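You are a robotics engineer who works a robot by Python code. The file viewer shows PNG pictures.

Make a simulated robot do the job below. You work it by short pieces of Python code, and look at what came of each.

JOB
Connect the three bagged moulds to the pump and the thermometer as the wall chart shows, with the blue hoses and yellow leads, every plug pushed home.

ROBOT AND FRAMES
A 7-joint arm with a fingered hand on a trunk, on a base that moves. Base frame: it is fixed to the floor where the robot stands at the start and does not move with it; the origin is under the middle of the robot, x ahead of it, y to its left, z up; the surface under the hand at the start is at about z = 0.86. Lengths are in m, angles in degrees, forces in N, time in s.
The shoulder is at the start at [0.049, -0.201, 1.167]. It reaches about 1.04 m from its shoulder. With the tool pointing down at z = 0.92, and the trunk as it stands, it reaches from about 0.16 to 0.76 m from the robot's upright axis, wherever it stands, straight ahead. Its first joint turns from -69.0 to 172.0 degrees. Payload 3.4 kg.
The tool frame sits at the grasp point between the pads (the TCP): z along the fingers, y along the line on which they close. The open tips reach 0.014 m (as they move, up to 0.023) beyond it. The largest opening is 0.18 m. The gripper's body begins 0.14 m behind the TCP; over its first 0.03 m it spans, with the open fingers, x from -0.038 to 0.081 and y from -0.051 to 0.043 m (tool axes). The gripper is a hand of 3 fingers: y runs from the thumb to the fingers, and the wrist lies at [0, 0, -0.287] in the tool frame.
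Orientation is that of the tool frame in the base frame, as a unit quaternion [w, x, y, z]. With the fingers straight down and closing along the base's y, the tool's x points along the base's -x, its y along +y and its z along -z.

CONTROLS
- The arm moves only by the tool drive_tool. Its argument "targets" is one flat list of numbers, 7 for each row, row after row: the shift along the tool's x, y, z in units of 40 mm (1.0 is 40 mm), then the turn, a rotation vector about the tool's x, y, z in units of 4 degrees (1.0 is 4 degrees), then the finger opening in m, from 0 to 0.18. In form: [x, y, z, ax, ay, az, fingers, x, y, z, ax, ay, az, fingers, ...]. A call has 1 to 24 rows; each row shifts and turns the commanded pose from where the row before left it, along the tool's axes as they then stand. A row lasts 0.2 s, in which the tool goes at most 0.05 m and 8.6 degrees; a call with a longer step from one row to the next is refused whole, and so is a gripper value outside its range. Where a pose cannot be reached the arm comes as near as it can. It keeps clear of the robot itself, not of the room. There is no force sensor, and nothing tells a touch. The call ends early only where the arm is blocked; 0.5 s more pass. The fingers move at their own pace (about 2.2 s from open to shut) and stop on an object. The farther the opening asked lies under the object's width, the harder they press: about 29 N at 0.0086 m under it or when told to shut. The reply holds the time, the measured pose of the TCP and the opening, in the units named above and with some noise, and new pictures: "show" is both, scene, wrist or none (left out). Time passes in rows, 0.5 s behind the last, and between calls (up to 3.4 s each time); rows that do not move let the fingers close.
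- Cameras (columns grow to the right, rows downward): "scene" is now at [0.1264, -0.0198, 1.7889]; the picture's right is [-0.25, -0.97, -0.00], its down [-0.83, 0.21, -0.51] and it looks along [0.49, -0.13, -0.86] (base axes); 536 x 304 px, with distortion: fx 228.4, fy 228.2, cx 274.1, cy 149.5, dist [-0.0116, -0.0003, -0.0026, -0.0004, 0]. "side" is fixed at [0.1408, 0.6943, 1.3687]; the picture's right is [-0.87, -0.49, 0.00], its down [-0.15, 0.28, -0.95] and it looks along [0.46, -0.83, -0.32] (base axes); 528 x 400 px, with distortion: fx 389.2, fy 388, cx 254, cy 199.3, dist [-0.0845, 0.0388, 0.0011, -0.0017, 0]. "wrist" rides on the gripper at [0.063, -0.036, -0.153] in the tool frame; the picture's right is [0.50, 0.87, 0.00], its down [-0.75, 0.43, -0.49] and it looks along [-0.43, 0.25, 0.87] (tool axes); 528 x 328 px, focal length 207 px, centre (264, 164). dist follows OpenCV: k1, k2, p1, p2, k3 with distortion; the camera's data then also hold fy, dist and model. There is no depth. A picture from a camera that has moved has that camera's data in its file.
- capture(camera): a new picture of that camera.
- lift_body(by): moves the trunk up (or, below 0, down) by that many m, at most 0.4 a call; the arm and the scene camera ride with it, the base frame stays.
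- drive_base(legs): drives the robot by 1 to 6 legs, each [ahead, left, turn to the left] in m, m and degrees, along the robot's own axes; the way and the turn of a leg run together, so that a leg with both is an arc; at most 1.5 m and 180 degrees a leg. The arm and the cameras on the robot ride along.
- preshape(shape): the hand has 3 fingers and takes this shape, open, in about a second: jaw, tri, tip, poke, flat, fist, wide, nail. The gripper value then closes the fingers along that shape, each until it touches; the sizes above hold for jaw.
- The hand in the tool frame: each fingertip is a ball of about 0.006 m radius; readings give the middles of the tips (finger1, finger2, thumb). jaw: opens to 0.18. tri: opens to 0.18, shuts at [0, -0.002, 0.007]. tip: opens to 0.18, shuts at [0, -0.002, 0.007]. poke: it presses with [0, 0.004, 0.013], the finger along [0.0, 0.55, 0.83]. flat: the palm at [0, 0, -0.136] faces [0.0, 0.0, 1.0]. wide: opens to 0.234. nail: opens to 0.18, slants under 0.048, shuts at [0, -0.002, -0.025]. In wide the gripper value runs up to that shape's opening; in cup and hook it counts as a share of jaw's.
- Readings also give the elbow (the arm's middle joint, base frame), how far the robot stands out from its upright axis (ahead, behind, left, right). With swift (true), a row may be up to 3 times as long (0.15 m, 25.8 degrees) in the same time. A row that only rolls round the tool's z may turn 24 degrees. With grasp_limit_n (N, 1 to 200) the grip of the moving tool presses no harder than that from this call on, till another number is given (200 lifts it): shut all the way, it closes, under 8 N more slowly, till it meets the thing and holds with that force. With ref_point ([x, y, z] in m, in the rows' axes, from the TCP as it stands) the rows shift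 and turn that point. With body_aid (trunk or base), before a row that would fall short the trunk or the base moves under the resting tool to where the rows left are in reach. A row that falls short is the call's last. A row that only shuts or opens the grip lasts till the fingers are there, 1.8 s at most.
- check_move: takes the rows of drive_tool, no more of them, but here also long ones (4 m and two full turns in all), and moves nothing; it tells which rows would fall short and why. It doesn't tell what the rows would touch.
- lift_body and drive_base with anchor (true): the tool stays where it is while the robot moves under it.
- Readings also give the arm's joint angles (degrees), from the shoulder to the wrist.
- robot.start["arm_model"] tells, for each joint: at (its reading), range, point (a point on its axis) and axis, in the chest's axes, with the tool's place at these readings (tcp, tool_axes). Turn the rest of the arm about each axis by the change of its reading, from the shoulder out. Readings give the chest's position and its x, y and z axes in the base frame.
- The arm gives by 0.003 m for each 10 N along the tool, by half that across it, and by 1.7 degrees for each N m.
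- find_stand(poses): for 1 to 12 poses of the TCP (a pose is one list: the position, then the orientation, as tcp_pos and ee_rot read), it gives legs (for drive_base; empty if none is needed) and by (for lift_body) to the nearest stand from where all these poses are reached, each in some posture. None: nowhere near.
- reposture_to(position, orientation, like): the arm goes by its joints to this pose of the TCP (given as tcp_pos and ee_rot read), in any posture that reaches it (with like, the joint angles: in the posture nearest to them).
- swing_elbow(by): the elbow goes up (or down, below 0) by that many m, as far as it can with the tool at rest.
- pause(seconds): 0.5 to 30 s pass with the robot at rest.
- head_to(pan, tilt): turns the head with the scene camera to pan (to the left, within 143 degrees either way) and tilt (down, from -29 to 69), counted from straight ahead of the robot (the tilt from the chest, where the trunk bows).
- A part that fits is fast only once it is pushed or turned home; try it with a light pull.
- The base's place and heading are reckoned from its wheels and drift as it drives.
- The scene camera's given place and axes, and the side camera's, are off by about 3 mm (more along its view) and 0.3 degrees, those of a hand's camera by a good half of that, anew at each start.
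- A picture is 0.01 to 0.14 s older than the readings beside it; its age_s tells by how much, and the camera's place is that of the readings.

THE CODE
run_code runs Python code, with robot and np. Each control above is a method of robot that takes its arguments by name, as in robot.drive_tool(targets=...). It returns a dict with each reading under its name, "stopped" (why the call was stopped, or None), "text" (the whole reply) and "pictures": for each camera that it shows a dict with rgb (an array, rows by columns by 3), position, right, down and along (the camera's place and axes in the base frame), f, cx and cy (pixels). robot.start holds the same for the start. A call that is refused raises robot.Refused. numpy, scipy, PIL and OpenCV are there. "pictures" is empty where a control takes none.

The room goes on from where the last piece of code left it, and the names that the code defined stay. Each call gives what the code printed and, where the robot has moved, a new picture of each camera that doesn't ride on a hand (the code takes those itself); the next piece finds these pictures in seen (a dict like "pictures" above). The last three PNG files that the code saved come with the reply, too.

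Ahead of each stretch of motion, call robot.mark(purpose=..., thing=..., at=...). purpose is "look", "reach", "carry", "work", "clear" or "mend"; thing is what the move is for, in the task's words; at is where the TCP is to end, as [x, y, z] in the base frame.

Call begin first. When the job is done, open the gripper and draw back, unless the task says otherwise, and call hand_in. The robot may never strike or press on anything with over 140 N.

Request:
begin()

```text
The code runs in /workdir/runs/start0.
clock: 0.0
tcp_pos: [0.5179, 0.0806, 1.3255]
ee_rot: [-0.001, 0.0, 1.0, 0.0]
width: 0.1798
shape: jaw
fingertips: [[0.0829, 0.048, 0.0068], [-0.0827, 0.0479, 0.0076], [0.0, -0.096, 0.0068]]
joint angles: [141.4, 0.9, -85.9, 58.8, 129.8, -115.1, -21.2]
elbow: [0.3146, -0.1737, 1.4438]
trunk travel left (down, up): [-0.275, 0.267]
robot x, y, heading: [0.0035, -0.001, -0.1]
stands out: [0.61, 0.256, 0.238, 0.264]
chest position: [0.0335, -0.0033, 1.1681]
chest axes: [[0.9951, 0.0002, -0.0991], [0.0, 1.0, 0.0016], [0.0991, -0.0016, 0.9951]]
head pan, tilt: [-14.4, 59.1]
at 0 s; pictures: scene, side
```

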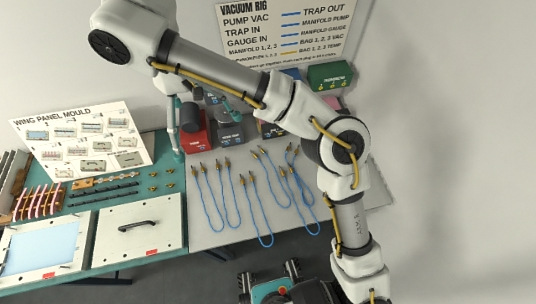

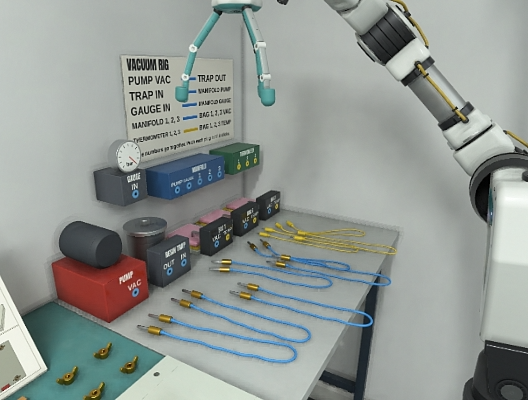

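```python
import numpy as np, cv2
from PIL import Image
print(robot.start.keys())
for k,v in robot.start.items():
    if k not in('pictures',): print(k, v if k!='text' else '')
P=robot.start['pictures']
for k,v in P.items():
    print(k,{a:(b if a!='rgb' else b.shape) for a,b in v.items()})
def sv(name,rgb,s=3,box=None):
    im=Image.fromarray(rgb)
    if box: im=im.crop(box)
    im=im.resize((int(im.width*s),int(im.height*s)),Image.LANCZOS); im.save(name)
r=robot.capture(camera='wrist')
print(r.keys()); print(r['text'])
sv('w.png',r['pictures']['wrist']['rgb'],3)
sv('side.png',P['side']['rgb'],3)
sv('scene.png',P['scene']['rgb'],3)
```

```text
dict_keys(['stopped', 'text', 'clock', 'tcp_pos', 'ee_rot', 'width', 'shape', 'fingertips', 'joint angles', 'elbow', 'trunk travel left (down, up)', 'robot x, y, heading', 'stands out', 'chest position', 'chest axes', 'head pan, tilt', 'pictures', 'arm_model'])
stopped None
text 
clock 0.0
tcp_pos [0.5179, 0.0806, 1.3255]
ee_rot [-0.001, 0.0, 1.0, 0.0]
width 0.1798
shape jaw
fingertips [[0.0829, 0.048, 0.0068], [-0.0827, 0.0479, 0.0076], [0.0, -0.096, 0.0068]]
joint angles [141.4, 0.9, -85.9, 58.8, 129.8, -115.1, -21.2]
elbow [0.3146, -0.1737, 1.4438]
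trunk travel left (down, up) [-0.275, 0.267]
robot x, y, heading [0.0035, -0.001, -0.1]
stands out [0.61, 0.256, 0.238, 0.264]
chest position [0.0335, -0.0033, 1.1681]
chest axes [[0.9951, 0.0002, -0.0991], [0.0, 1.0, 0.0016], [0.0991, -0.0016, 0.9951]]
head pan, tilt [-14.4, 59.1]
arm_model {'at': [141.36, 0.93, -85.91, 58.81, 129.84, -115.08, -21.19], 'range': [[-66.0, 170.0], [-23.0, 147.0], [-147.0, 147.0], [2.0, 144.0], [-164.0, 164.0], [-115.0, 115.0], [-172.0, 172.0]], 'point': [[0.016, -0.1242, 0.0005], [0.016, -0.1991, 0.0006], [0.0878, -0.2008, 0.091], [0.2538, -0.1728, 0.3037], [0.3038, -0.0937, 0.3758], [0.4337, 0.0865, 0.4916], [0.4392, 0.0863, 0.4368]], 'axis': [[-0.0002, -1.0, 0.0016], [0.7832, -0.0011, -0.6218], [0.6217, -0.015, 0.7831], [-0.7819, -0.0702, 0.6194], [0.2829, 0.8454, 0.453], [0.9275, -0.3615, 0.0954], [0.1014, -0.0024, -0.9948]], 'slides': [False, False, False, False, False, False, False], 'tcp': [0.4628, 0.0858, 0.2058], 'tool_axes': [[-0.9948, 0.0001, -0.1014], [0.0003, 1.0, -0.0023], [0.1014, -0.0024, -0.9948]]}
scene {'position': array([ 0.1264, -0.0198,  1.7889]), 'right': array([-2.493e-01, -9.684e-01, -7.000e-04]), 'down': array([-0.8329,  0.2148, -0.5101]), 'along': array([ 0.4941, -0.1266, -0.8601]), 'f': 228.4, 'cx': 274.1, 'cy': 149.5, 'fy': 228.2, 'dist': array([-0.0116, -0.0003, -0.0026, -0.0004,  0.    ]), 'model': 'radial', 'age_s': 0.033, 'rgb': (304, 536, 3)}
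wrist {'position': array([0.4563, 0.0462, 1.4816]), 'right': array([-4.990e-01,  8.666e-01,  4.000e-04]), 'down': array([0.7548, 0.4345, 0.4915]), 'along': array([ 0.4257,  0.2456, -0.871 ]), 'f': 207.2, 'cx': 264.0, 'cy': 164.0, 'age_s': 0.044, 'rgb': (328, 528, 3)}
side {'position': array([0.1408, 0.6943, 1.3687]), 'right': array([-0.8722, -0.4891,  0.    ]), 'down': array([-0.1542,  0.275 , -0.949 ]), 'along': array([ 0.4642, -0.8277, -0.3153]), 'f': 389.2, 'cx': 254.0, 'cy': 199.3, 'fy': 388.0, 'dist': array([-0.0845,  0.0388,  0.0011, -0.0017,  0.    ]), 'model': 'radial', 'age_s': 0.062, 'rgb': (400, 528, 3)}
dict_keys(['stopped', 'text', 'taken', 'pictures'])
taken
at 0 s; pictures: w.png, side.png, scene.png
```

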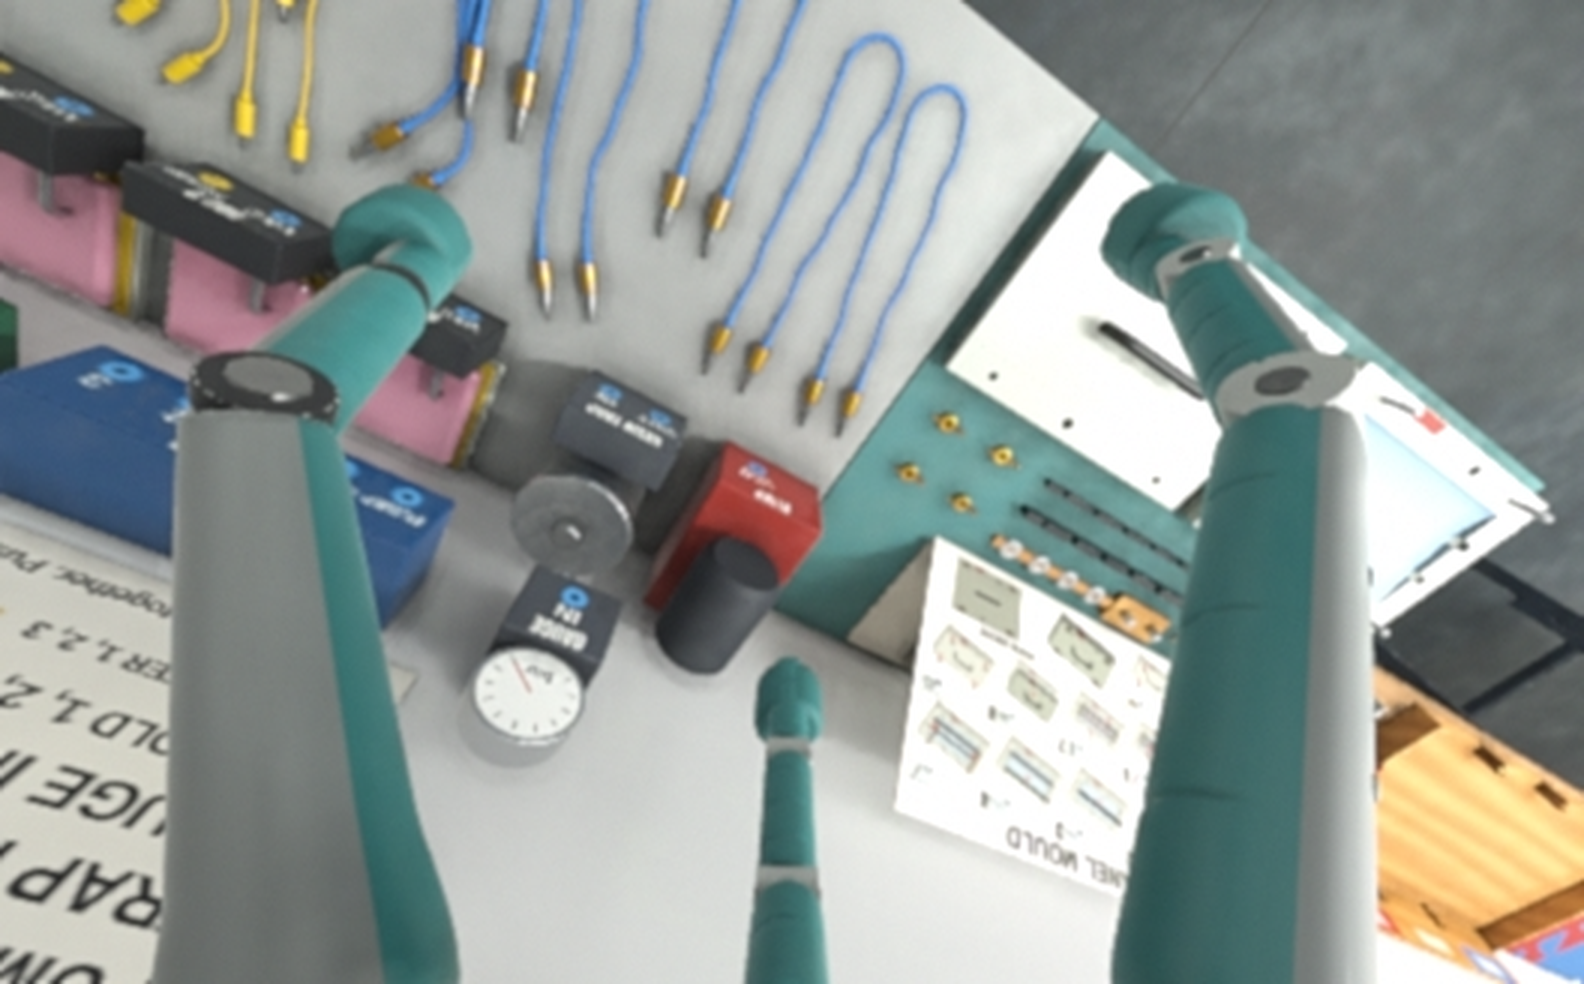

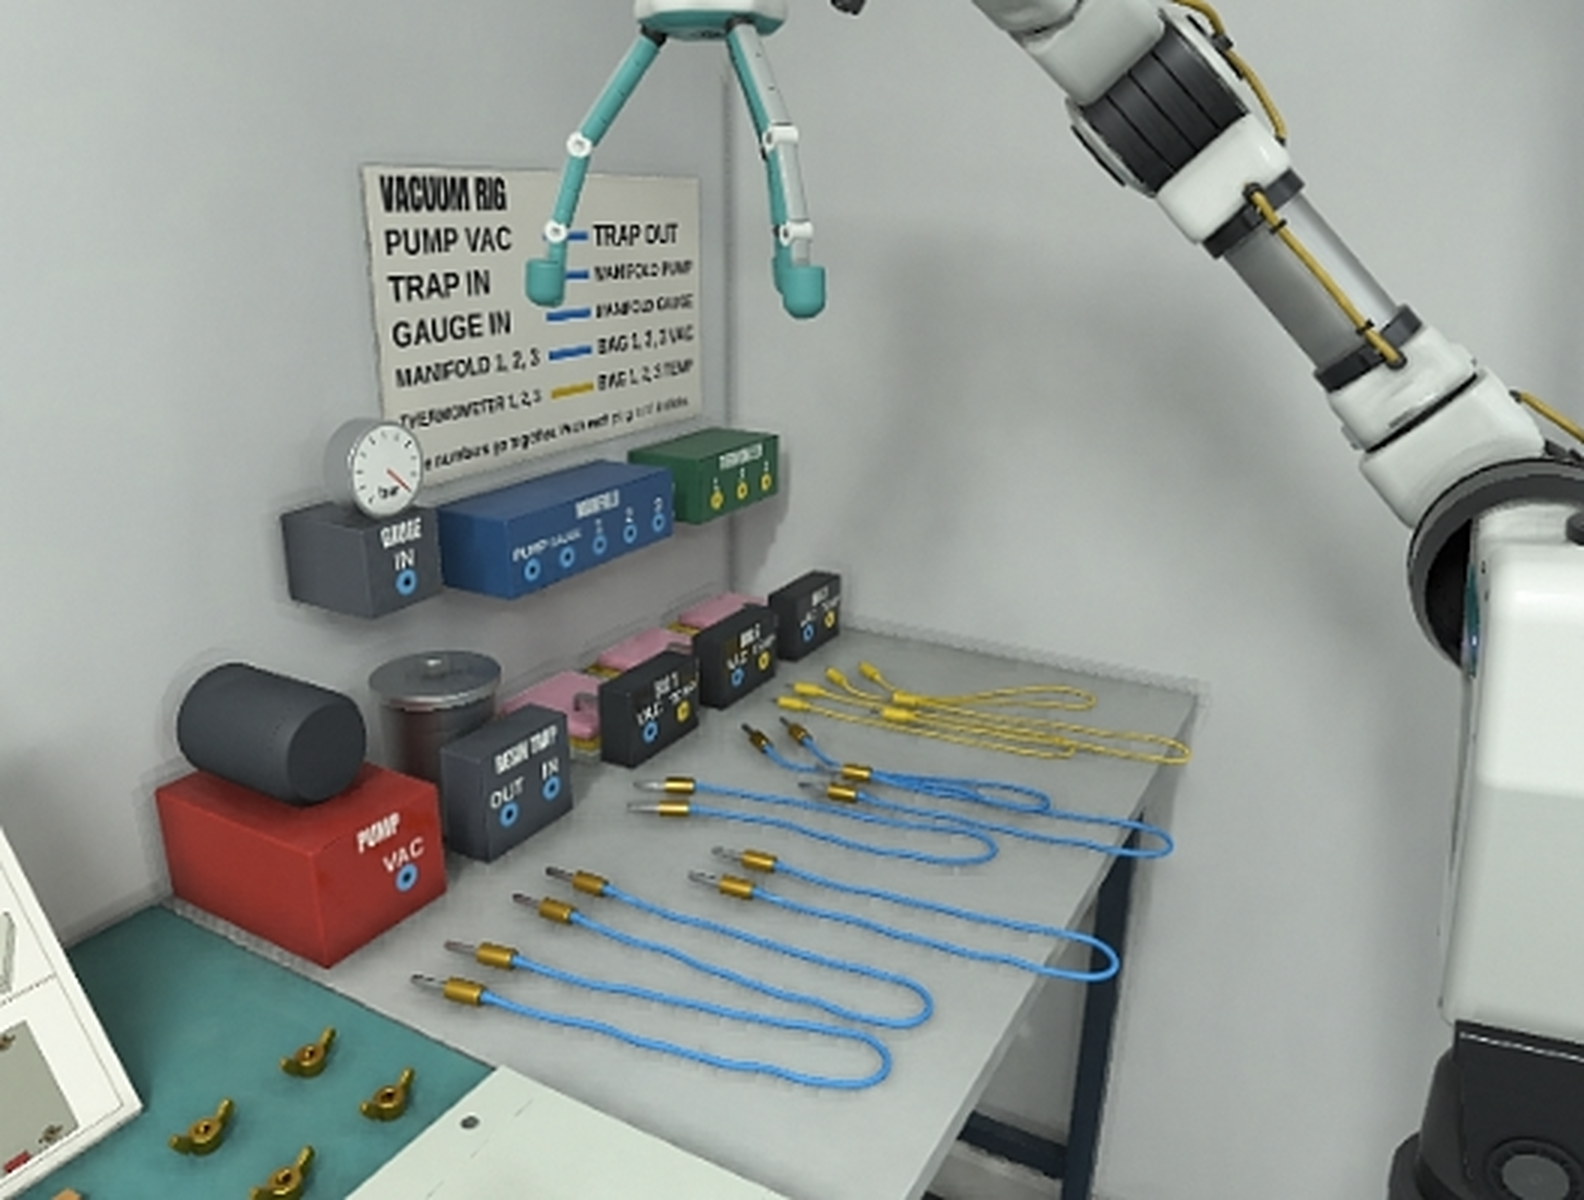

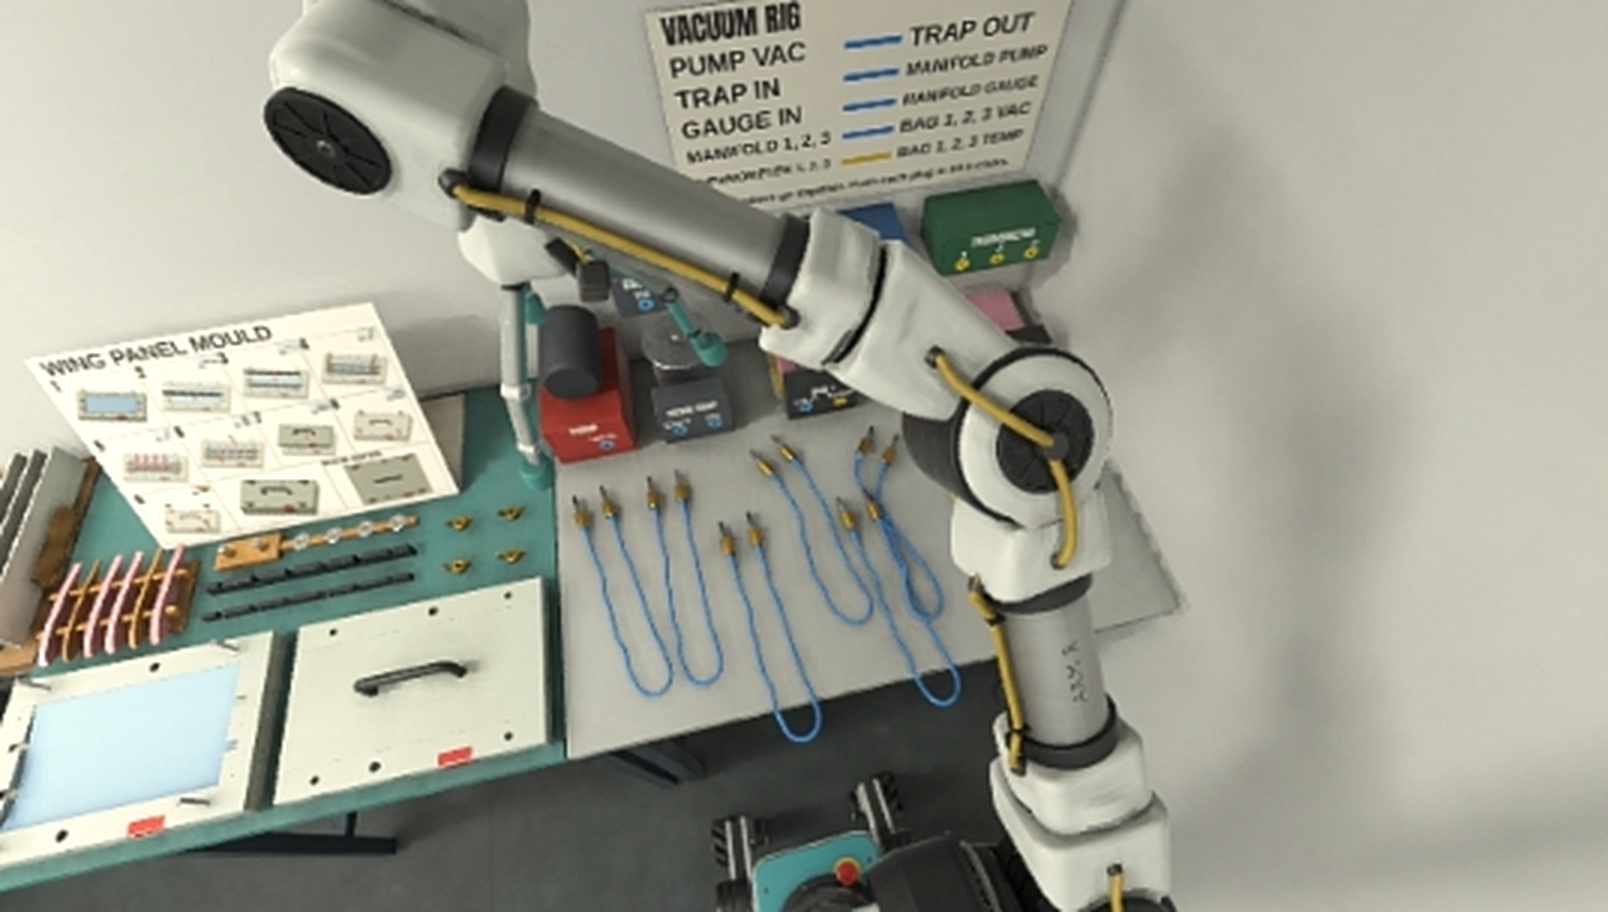

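```python
from scipy.spatial.transform import Rotation as Rot
def grab(cam,n=1):
    ims=[];
    for i in range(n):
        p=robot.capture(camera=cam)['pictures'][cam]; ims.append(p['rgb'].astype(np.float32))
    p=dict(p); p['f32']=np.mean(ims,0); p['rgb']=np.clip(p['f32']+.5,0,255).astype(np.uint8); return p
def Kd(p):
    K=np.array([[p['f'],0,p['cx']],[0,p.get('fy',p['f']),p['cy']],[0,0,1.]]); d=np.array(p.get('dist',np.zeros(5)),float)
    return K,d
def Rc(p):
    M=np.array([p['right'],p['down'],p['along']],float); U,S,V=np.linalg.svd(M); return U@V
def proj(p,X):
    X=np.atleast_2d(np.array(X,float)); K,d=Kd(p)
    Xc=(X-p['position'])@Rc(p).T
    uv,_=cv2.projectPoints(Xc,np.zeros(3),np.zeros(3),K,d); return uv.reshape(-1,2)
def ray(p,uv):
    K,d=Kd(p); n=cv2.undistortPoints(np.array(uv,float).reshape(1,1,2),K,d).ravel()
    v=np.array([n[0],n[1],1.])@Rc(p); return np.array(p['position'],float),v/np.linalg.norm(v)
def onplane(p,uv,ax,val):
    o,v=ray(p,uv); return o+v*(val-o[ax])/v[ax]
def tri(*obs):
    A=np.zeros((3,3));b=np.zeros(3);rs=[]
    for p,uv in obs:
        o,v=ray(p,uv);M=np.eye(3)-np.outer(v,v);A+=M;b+=M@o;rs.append((o,M))
    X=np.linalg.solve(A,b); return X,[round(float(np.linalg.norm(M@(X-o))),4) for o,M in rs]
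from PIL import ImageDraw
def crop(name,p,box,s=8,marks=None,grid=10,flip=False):
    rgb=p['rgb'] if isinstance(p,dict) else p
    im=Image.fromarray(rgb).crop(box); im=im.resize((int(im.width*s),int(im.height*s)),Image.BICUBIC)
    d=ImageDraw.Draw(im)
    if grid:
        for x in range((box[0]//grid+1)*grid,box[2],grid):
            X=(x-box[0]+.5)*s; d.line([(X,0),(X,8)],fill=(255,0,0)); d.text((X+2,8),str(x),fill=(255,0,0))
        for y in range((box[1]//grid+1)*grid,box[3],grid):
            Y=(y-box[1]+.5)*s; d.line([(0,Y),(8,Y)],fill=(255,0,0)); d.text((10,Y-5),str(y),fill=(255,0,0))
    if marks is not None:
        for m in marks:
            X=(m[0]-box[0]+.5)*s;Y=(m[1]-box[1]+.5)*s
            d.line([(X-5,Y),(X+5,Y)],fill=(255,0,255));d.line([(X,Y-5),(X,Y+5)],fill=(255,0,255))
    im.save(name); return im
np.set_printoptions(precision=4,suppress=True,linewidth=160)
S0=grab('side',10);C0=grab('scene',10);W0=grab('wrist',10)
crop('a.png',S0,(110,125,290,235),9)
crop('b.png',S0,(110,185,300,345),8)
crop('c.png',C0,(180,40,370,200),8)
```

```text
at 0 s; pictures: a.png, b.png, c.png
```

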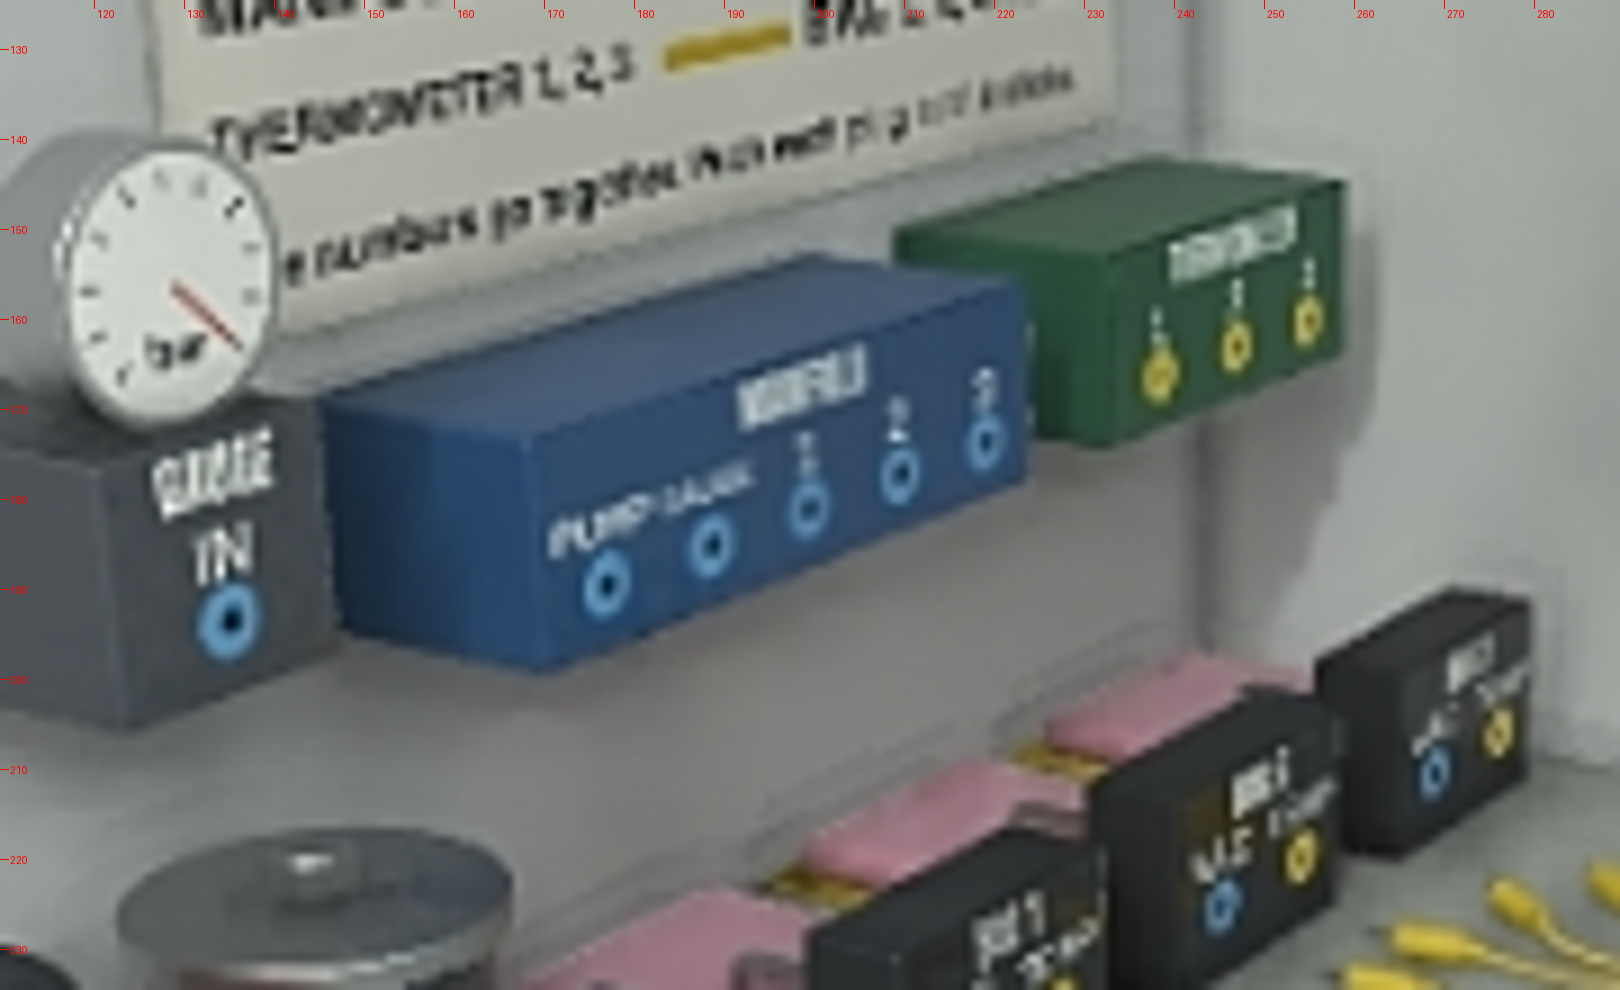

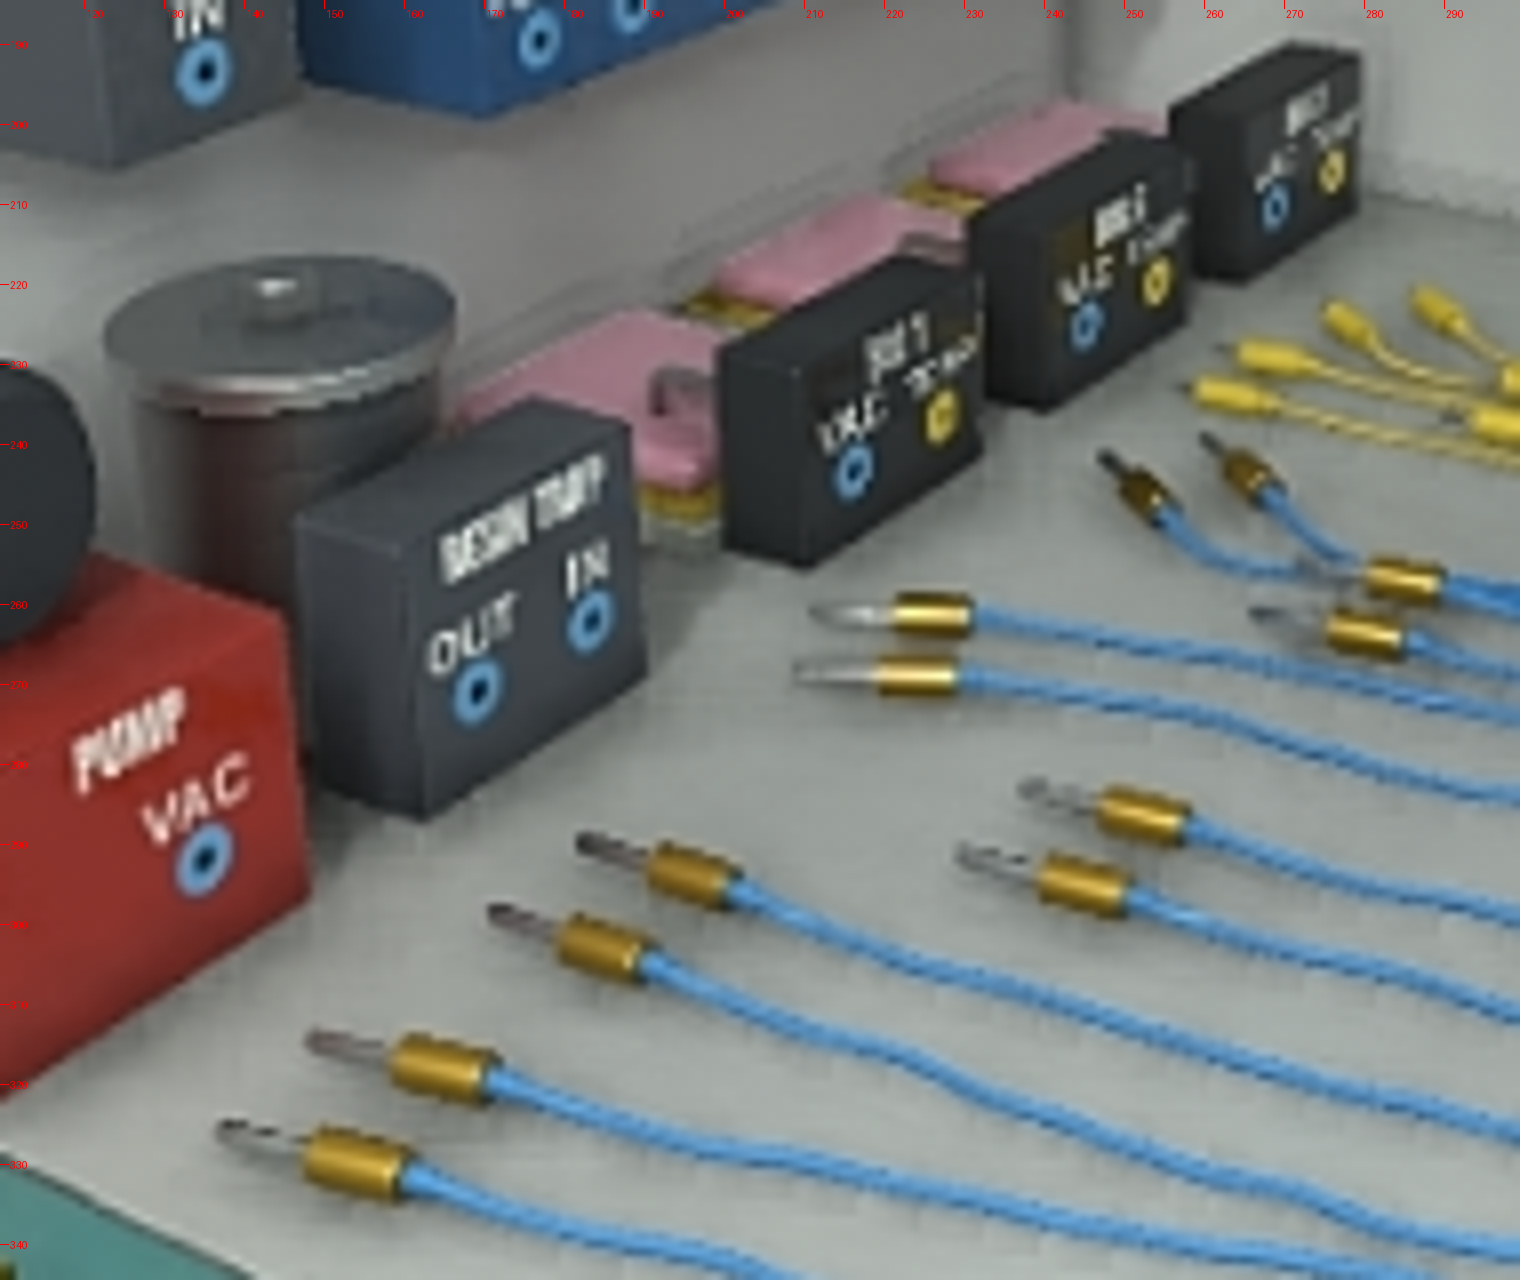

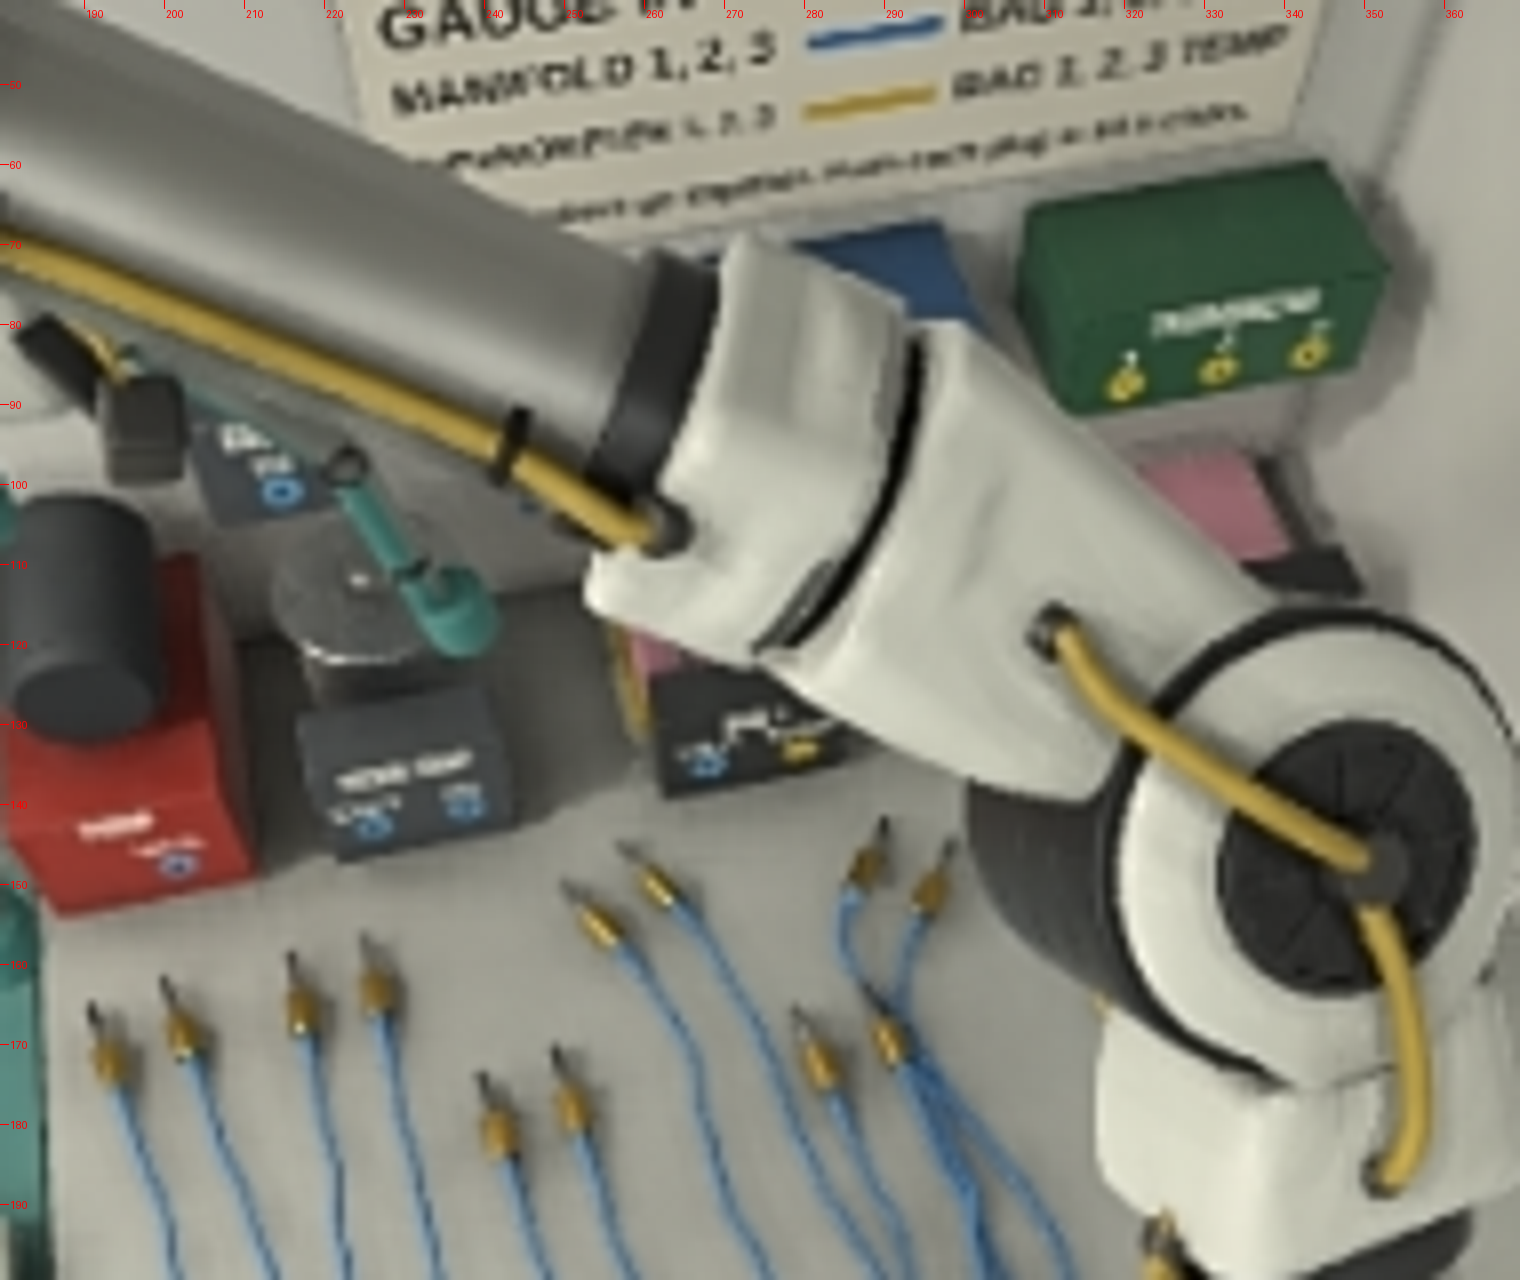

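```python
crop('a.png',W0,(0,0,200,170),8)
crop('b.png',W0,(120,20,320,220),8)
crop('c.png',S0,(240,200,410,330),9)
```

```text
at 0 s; pictures: a.png, b.png, c.png
```

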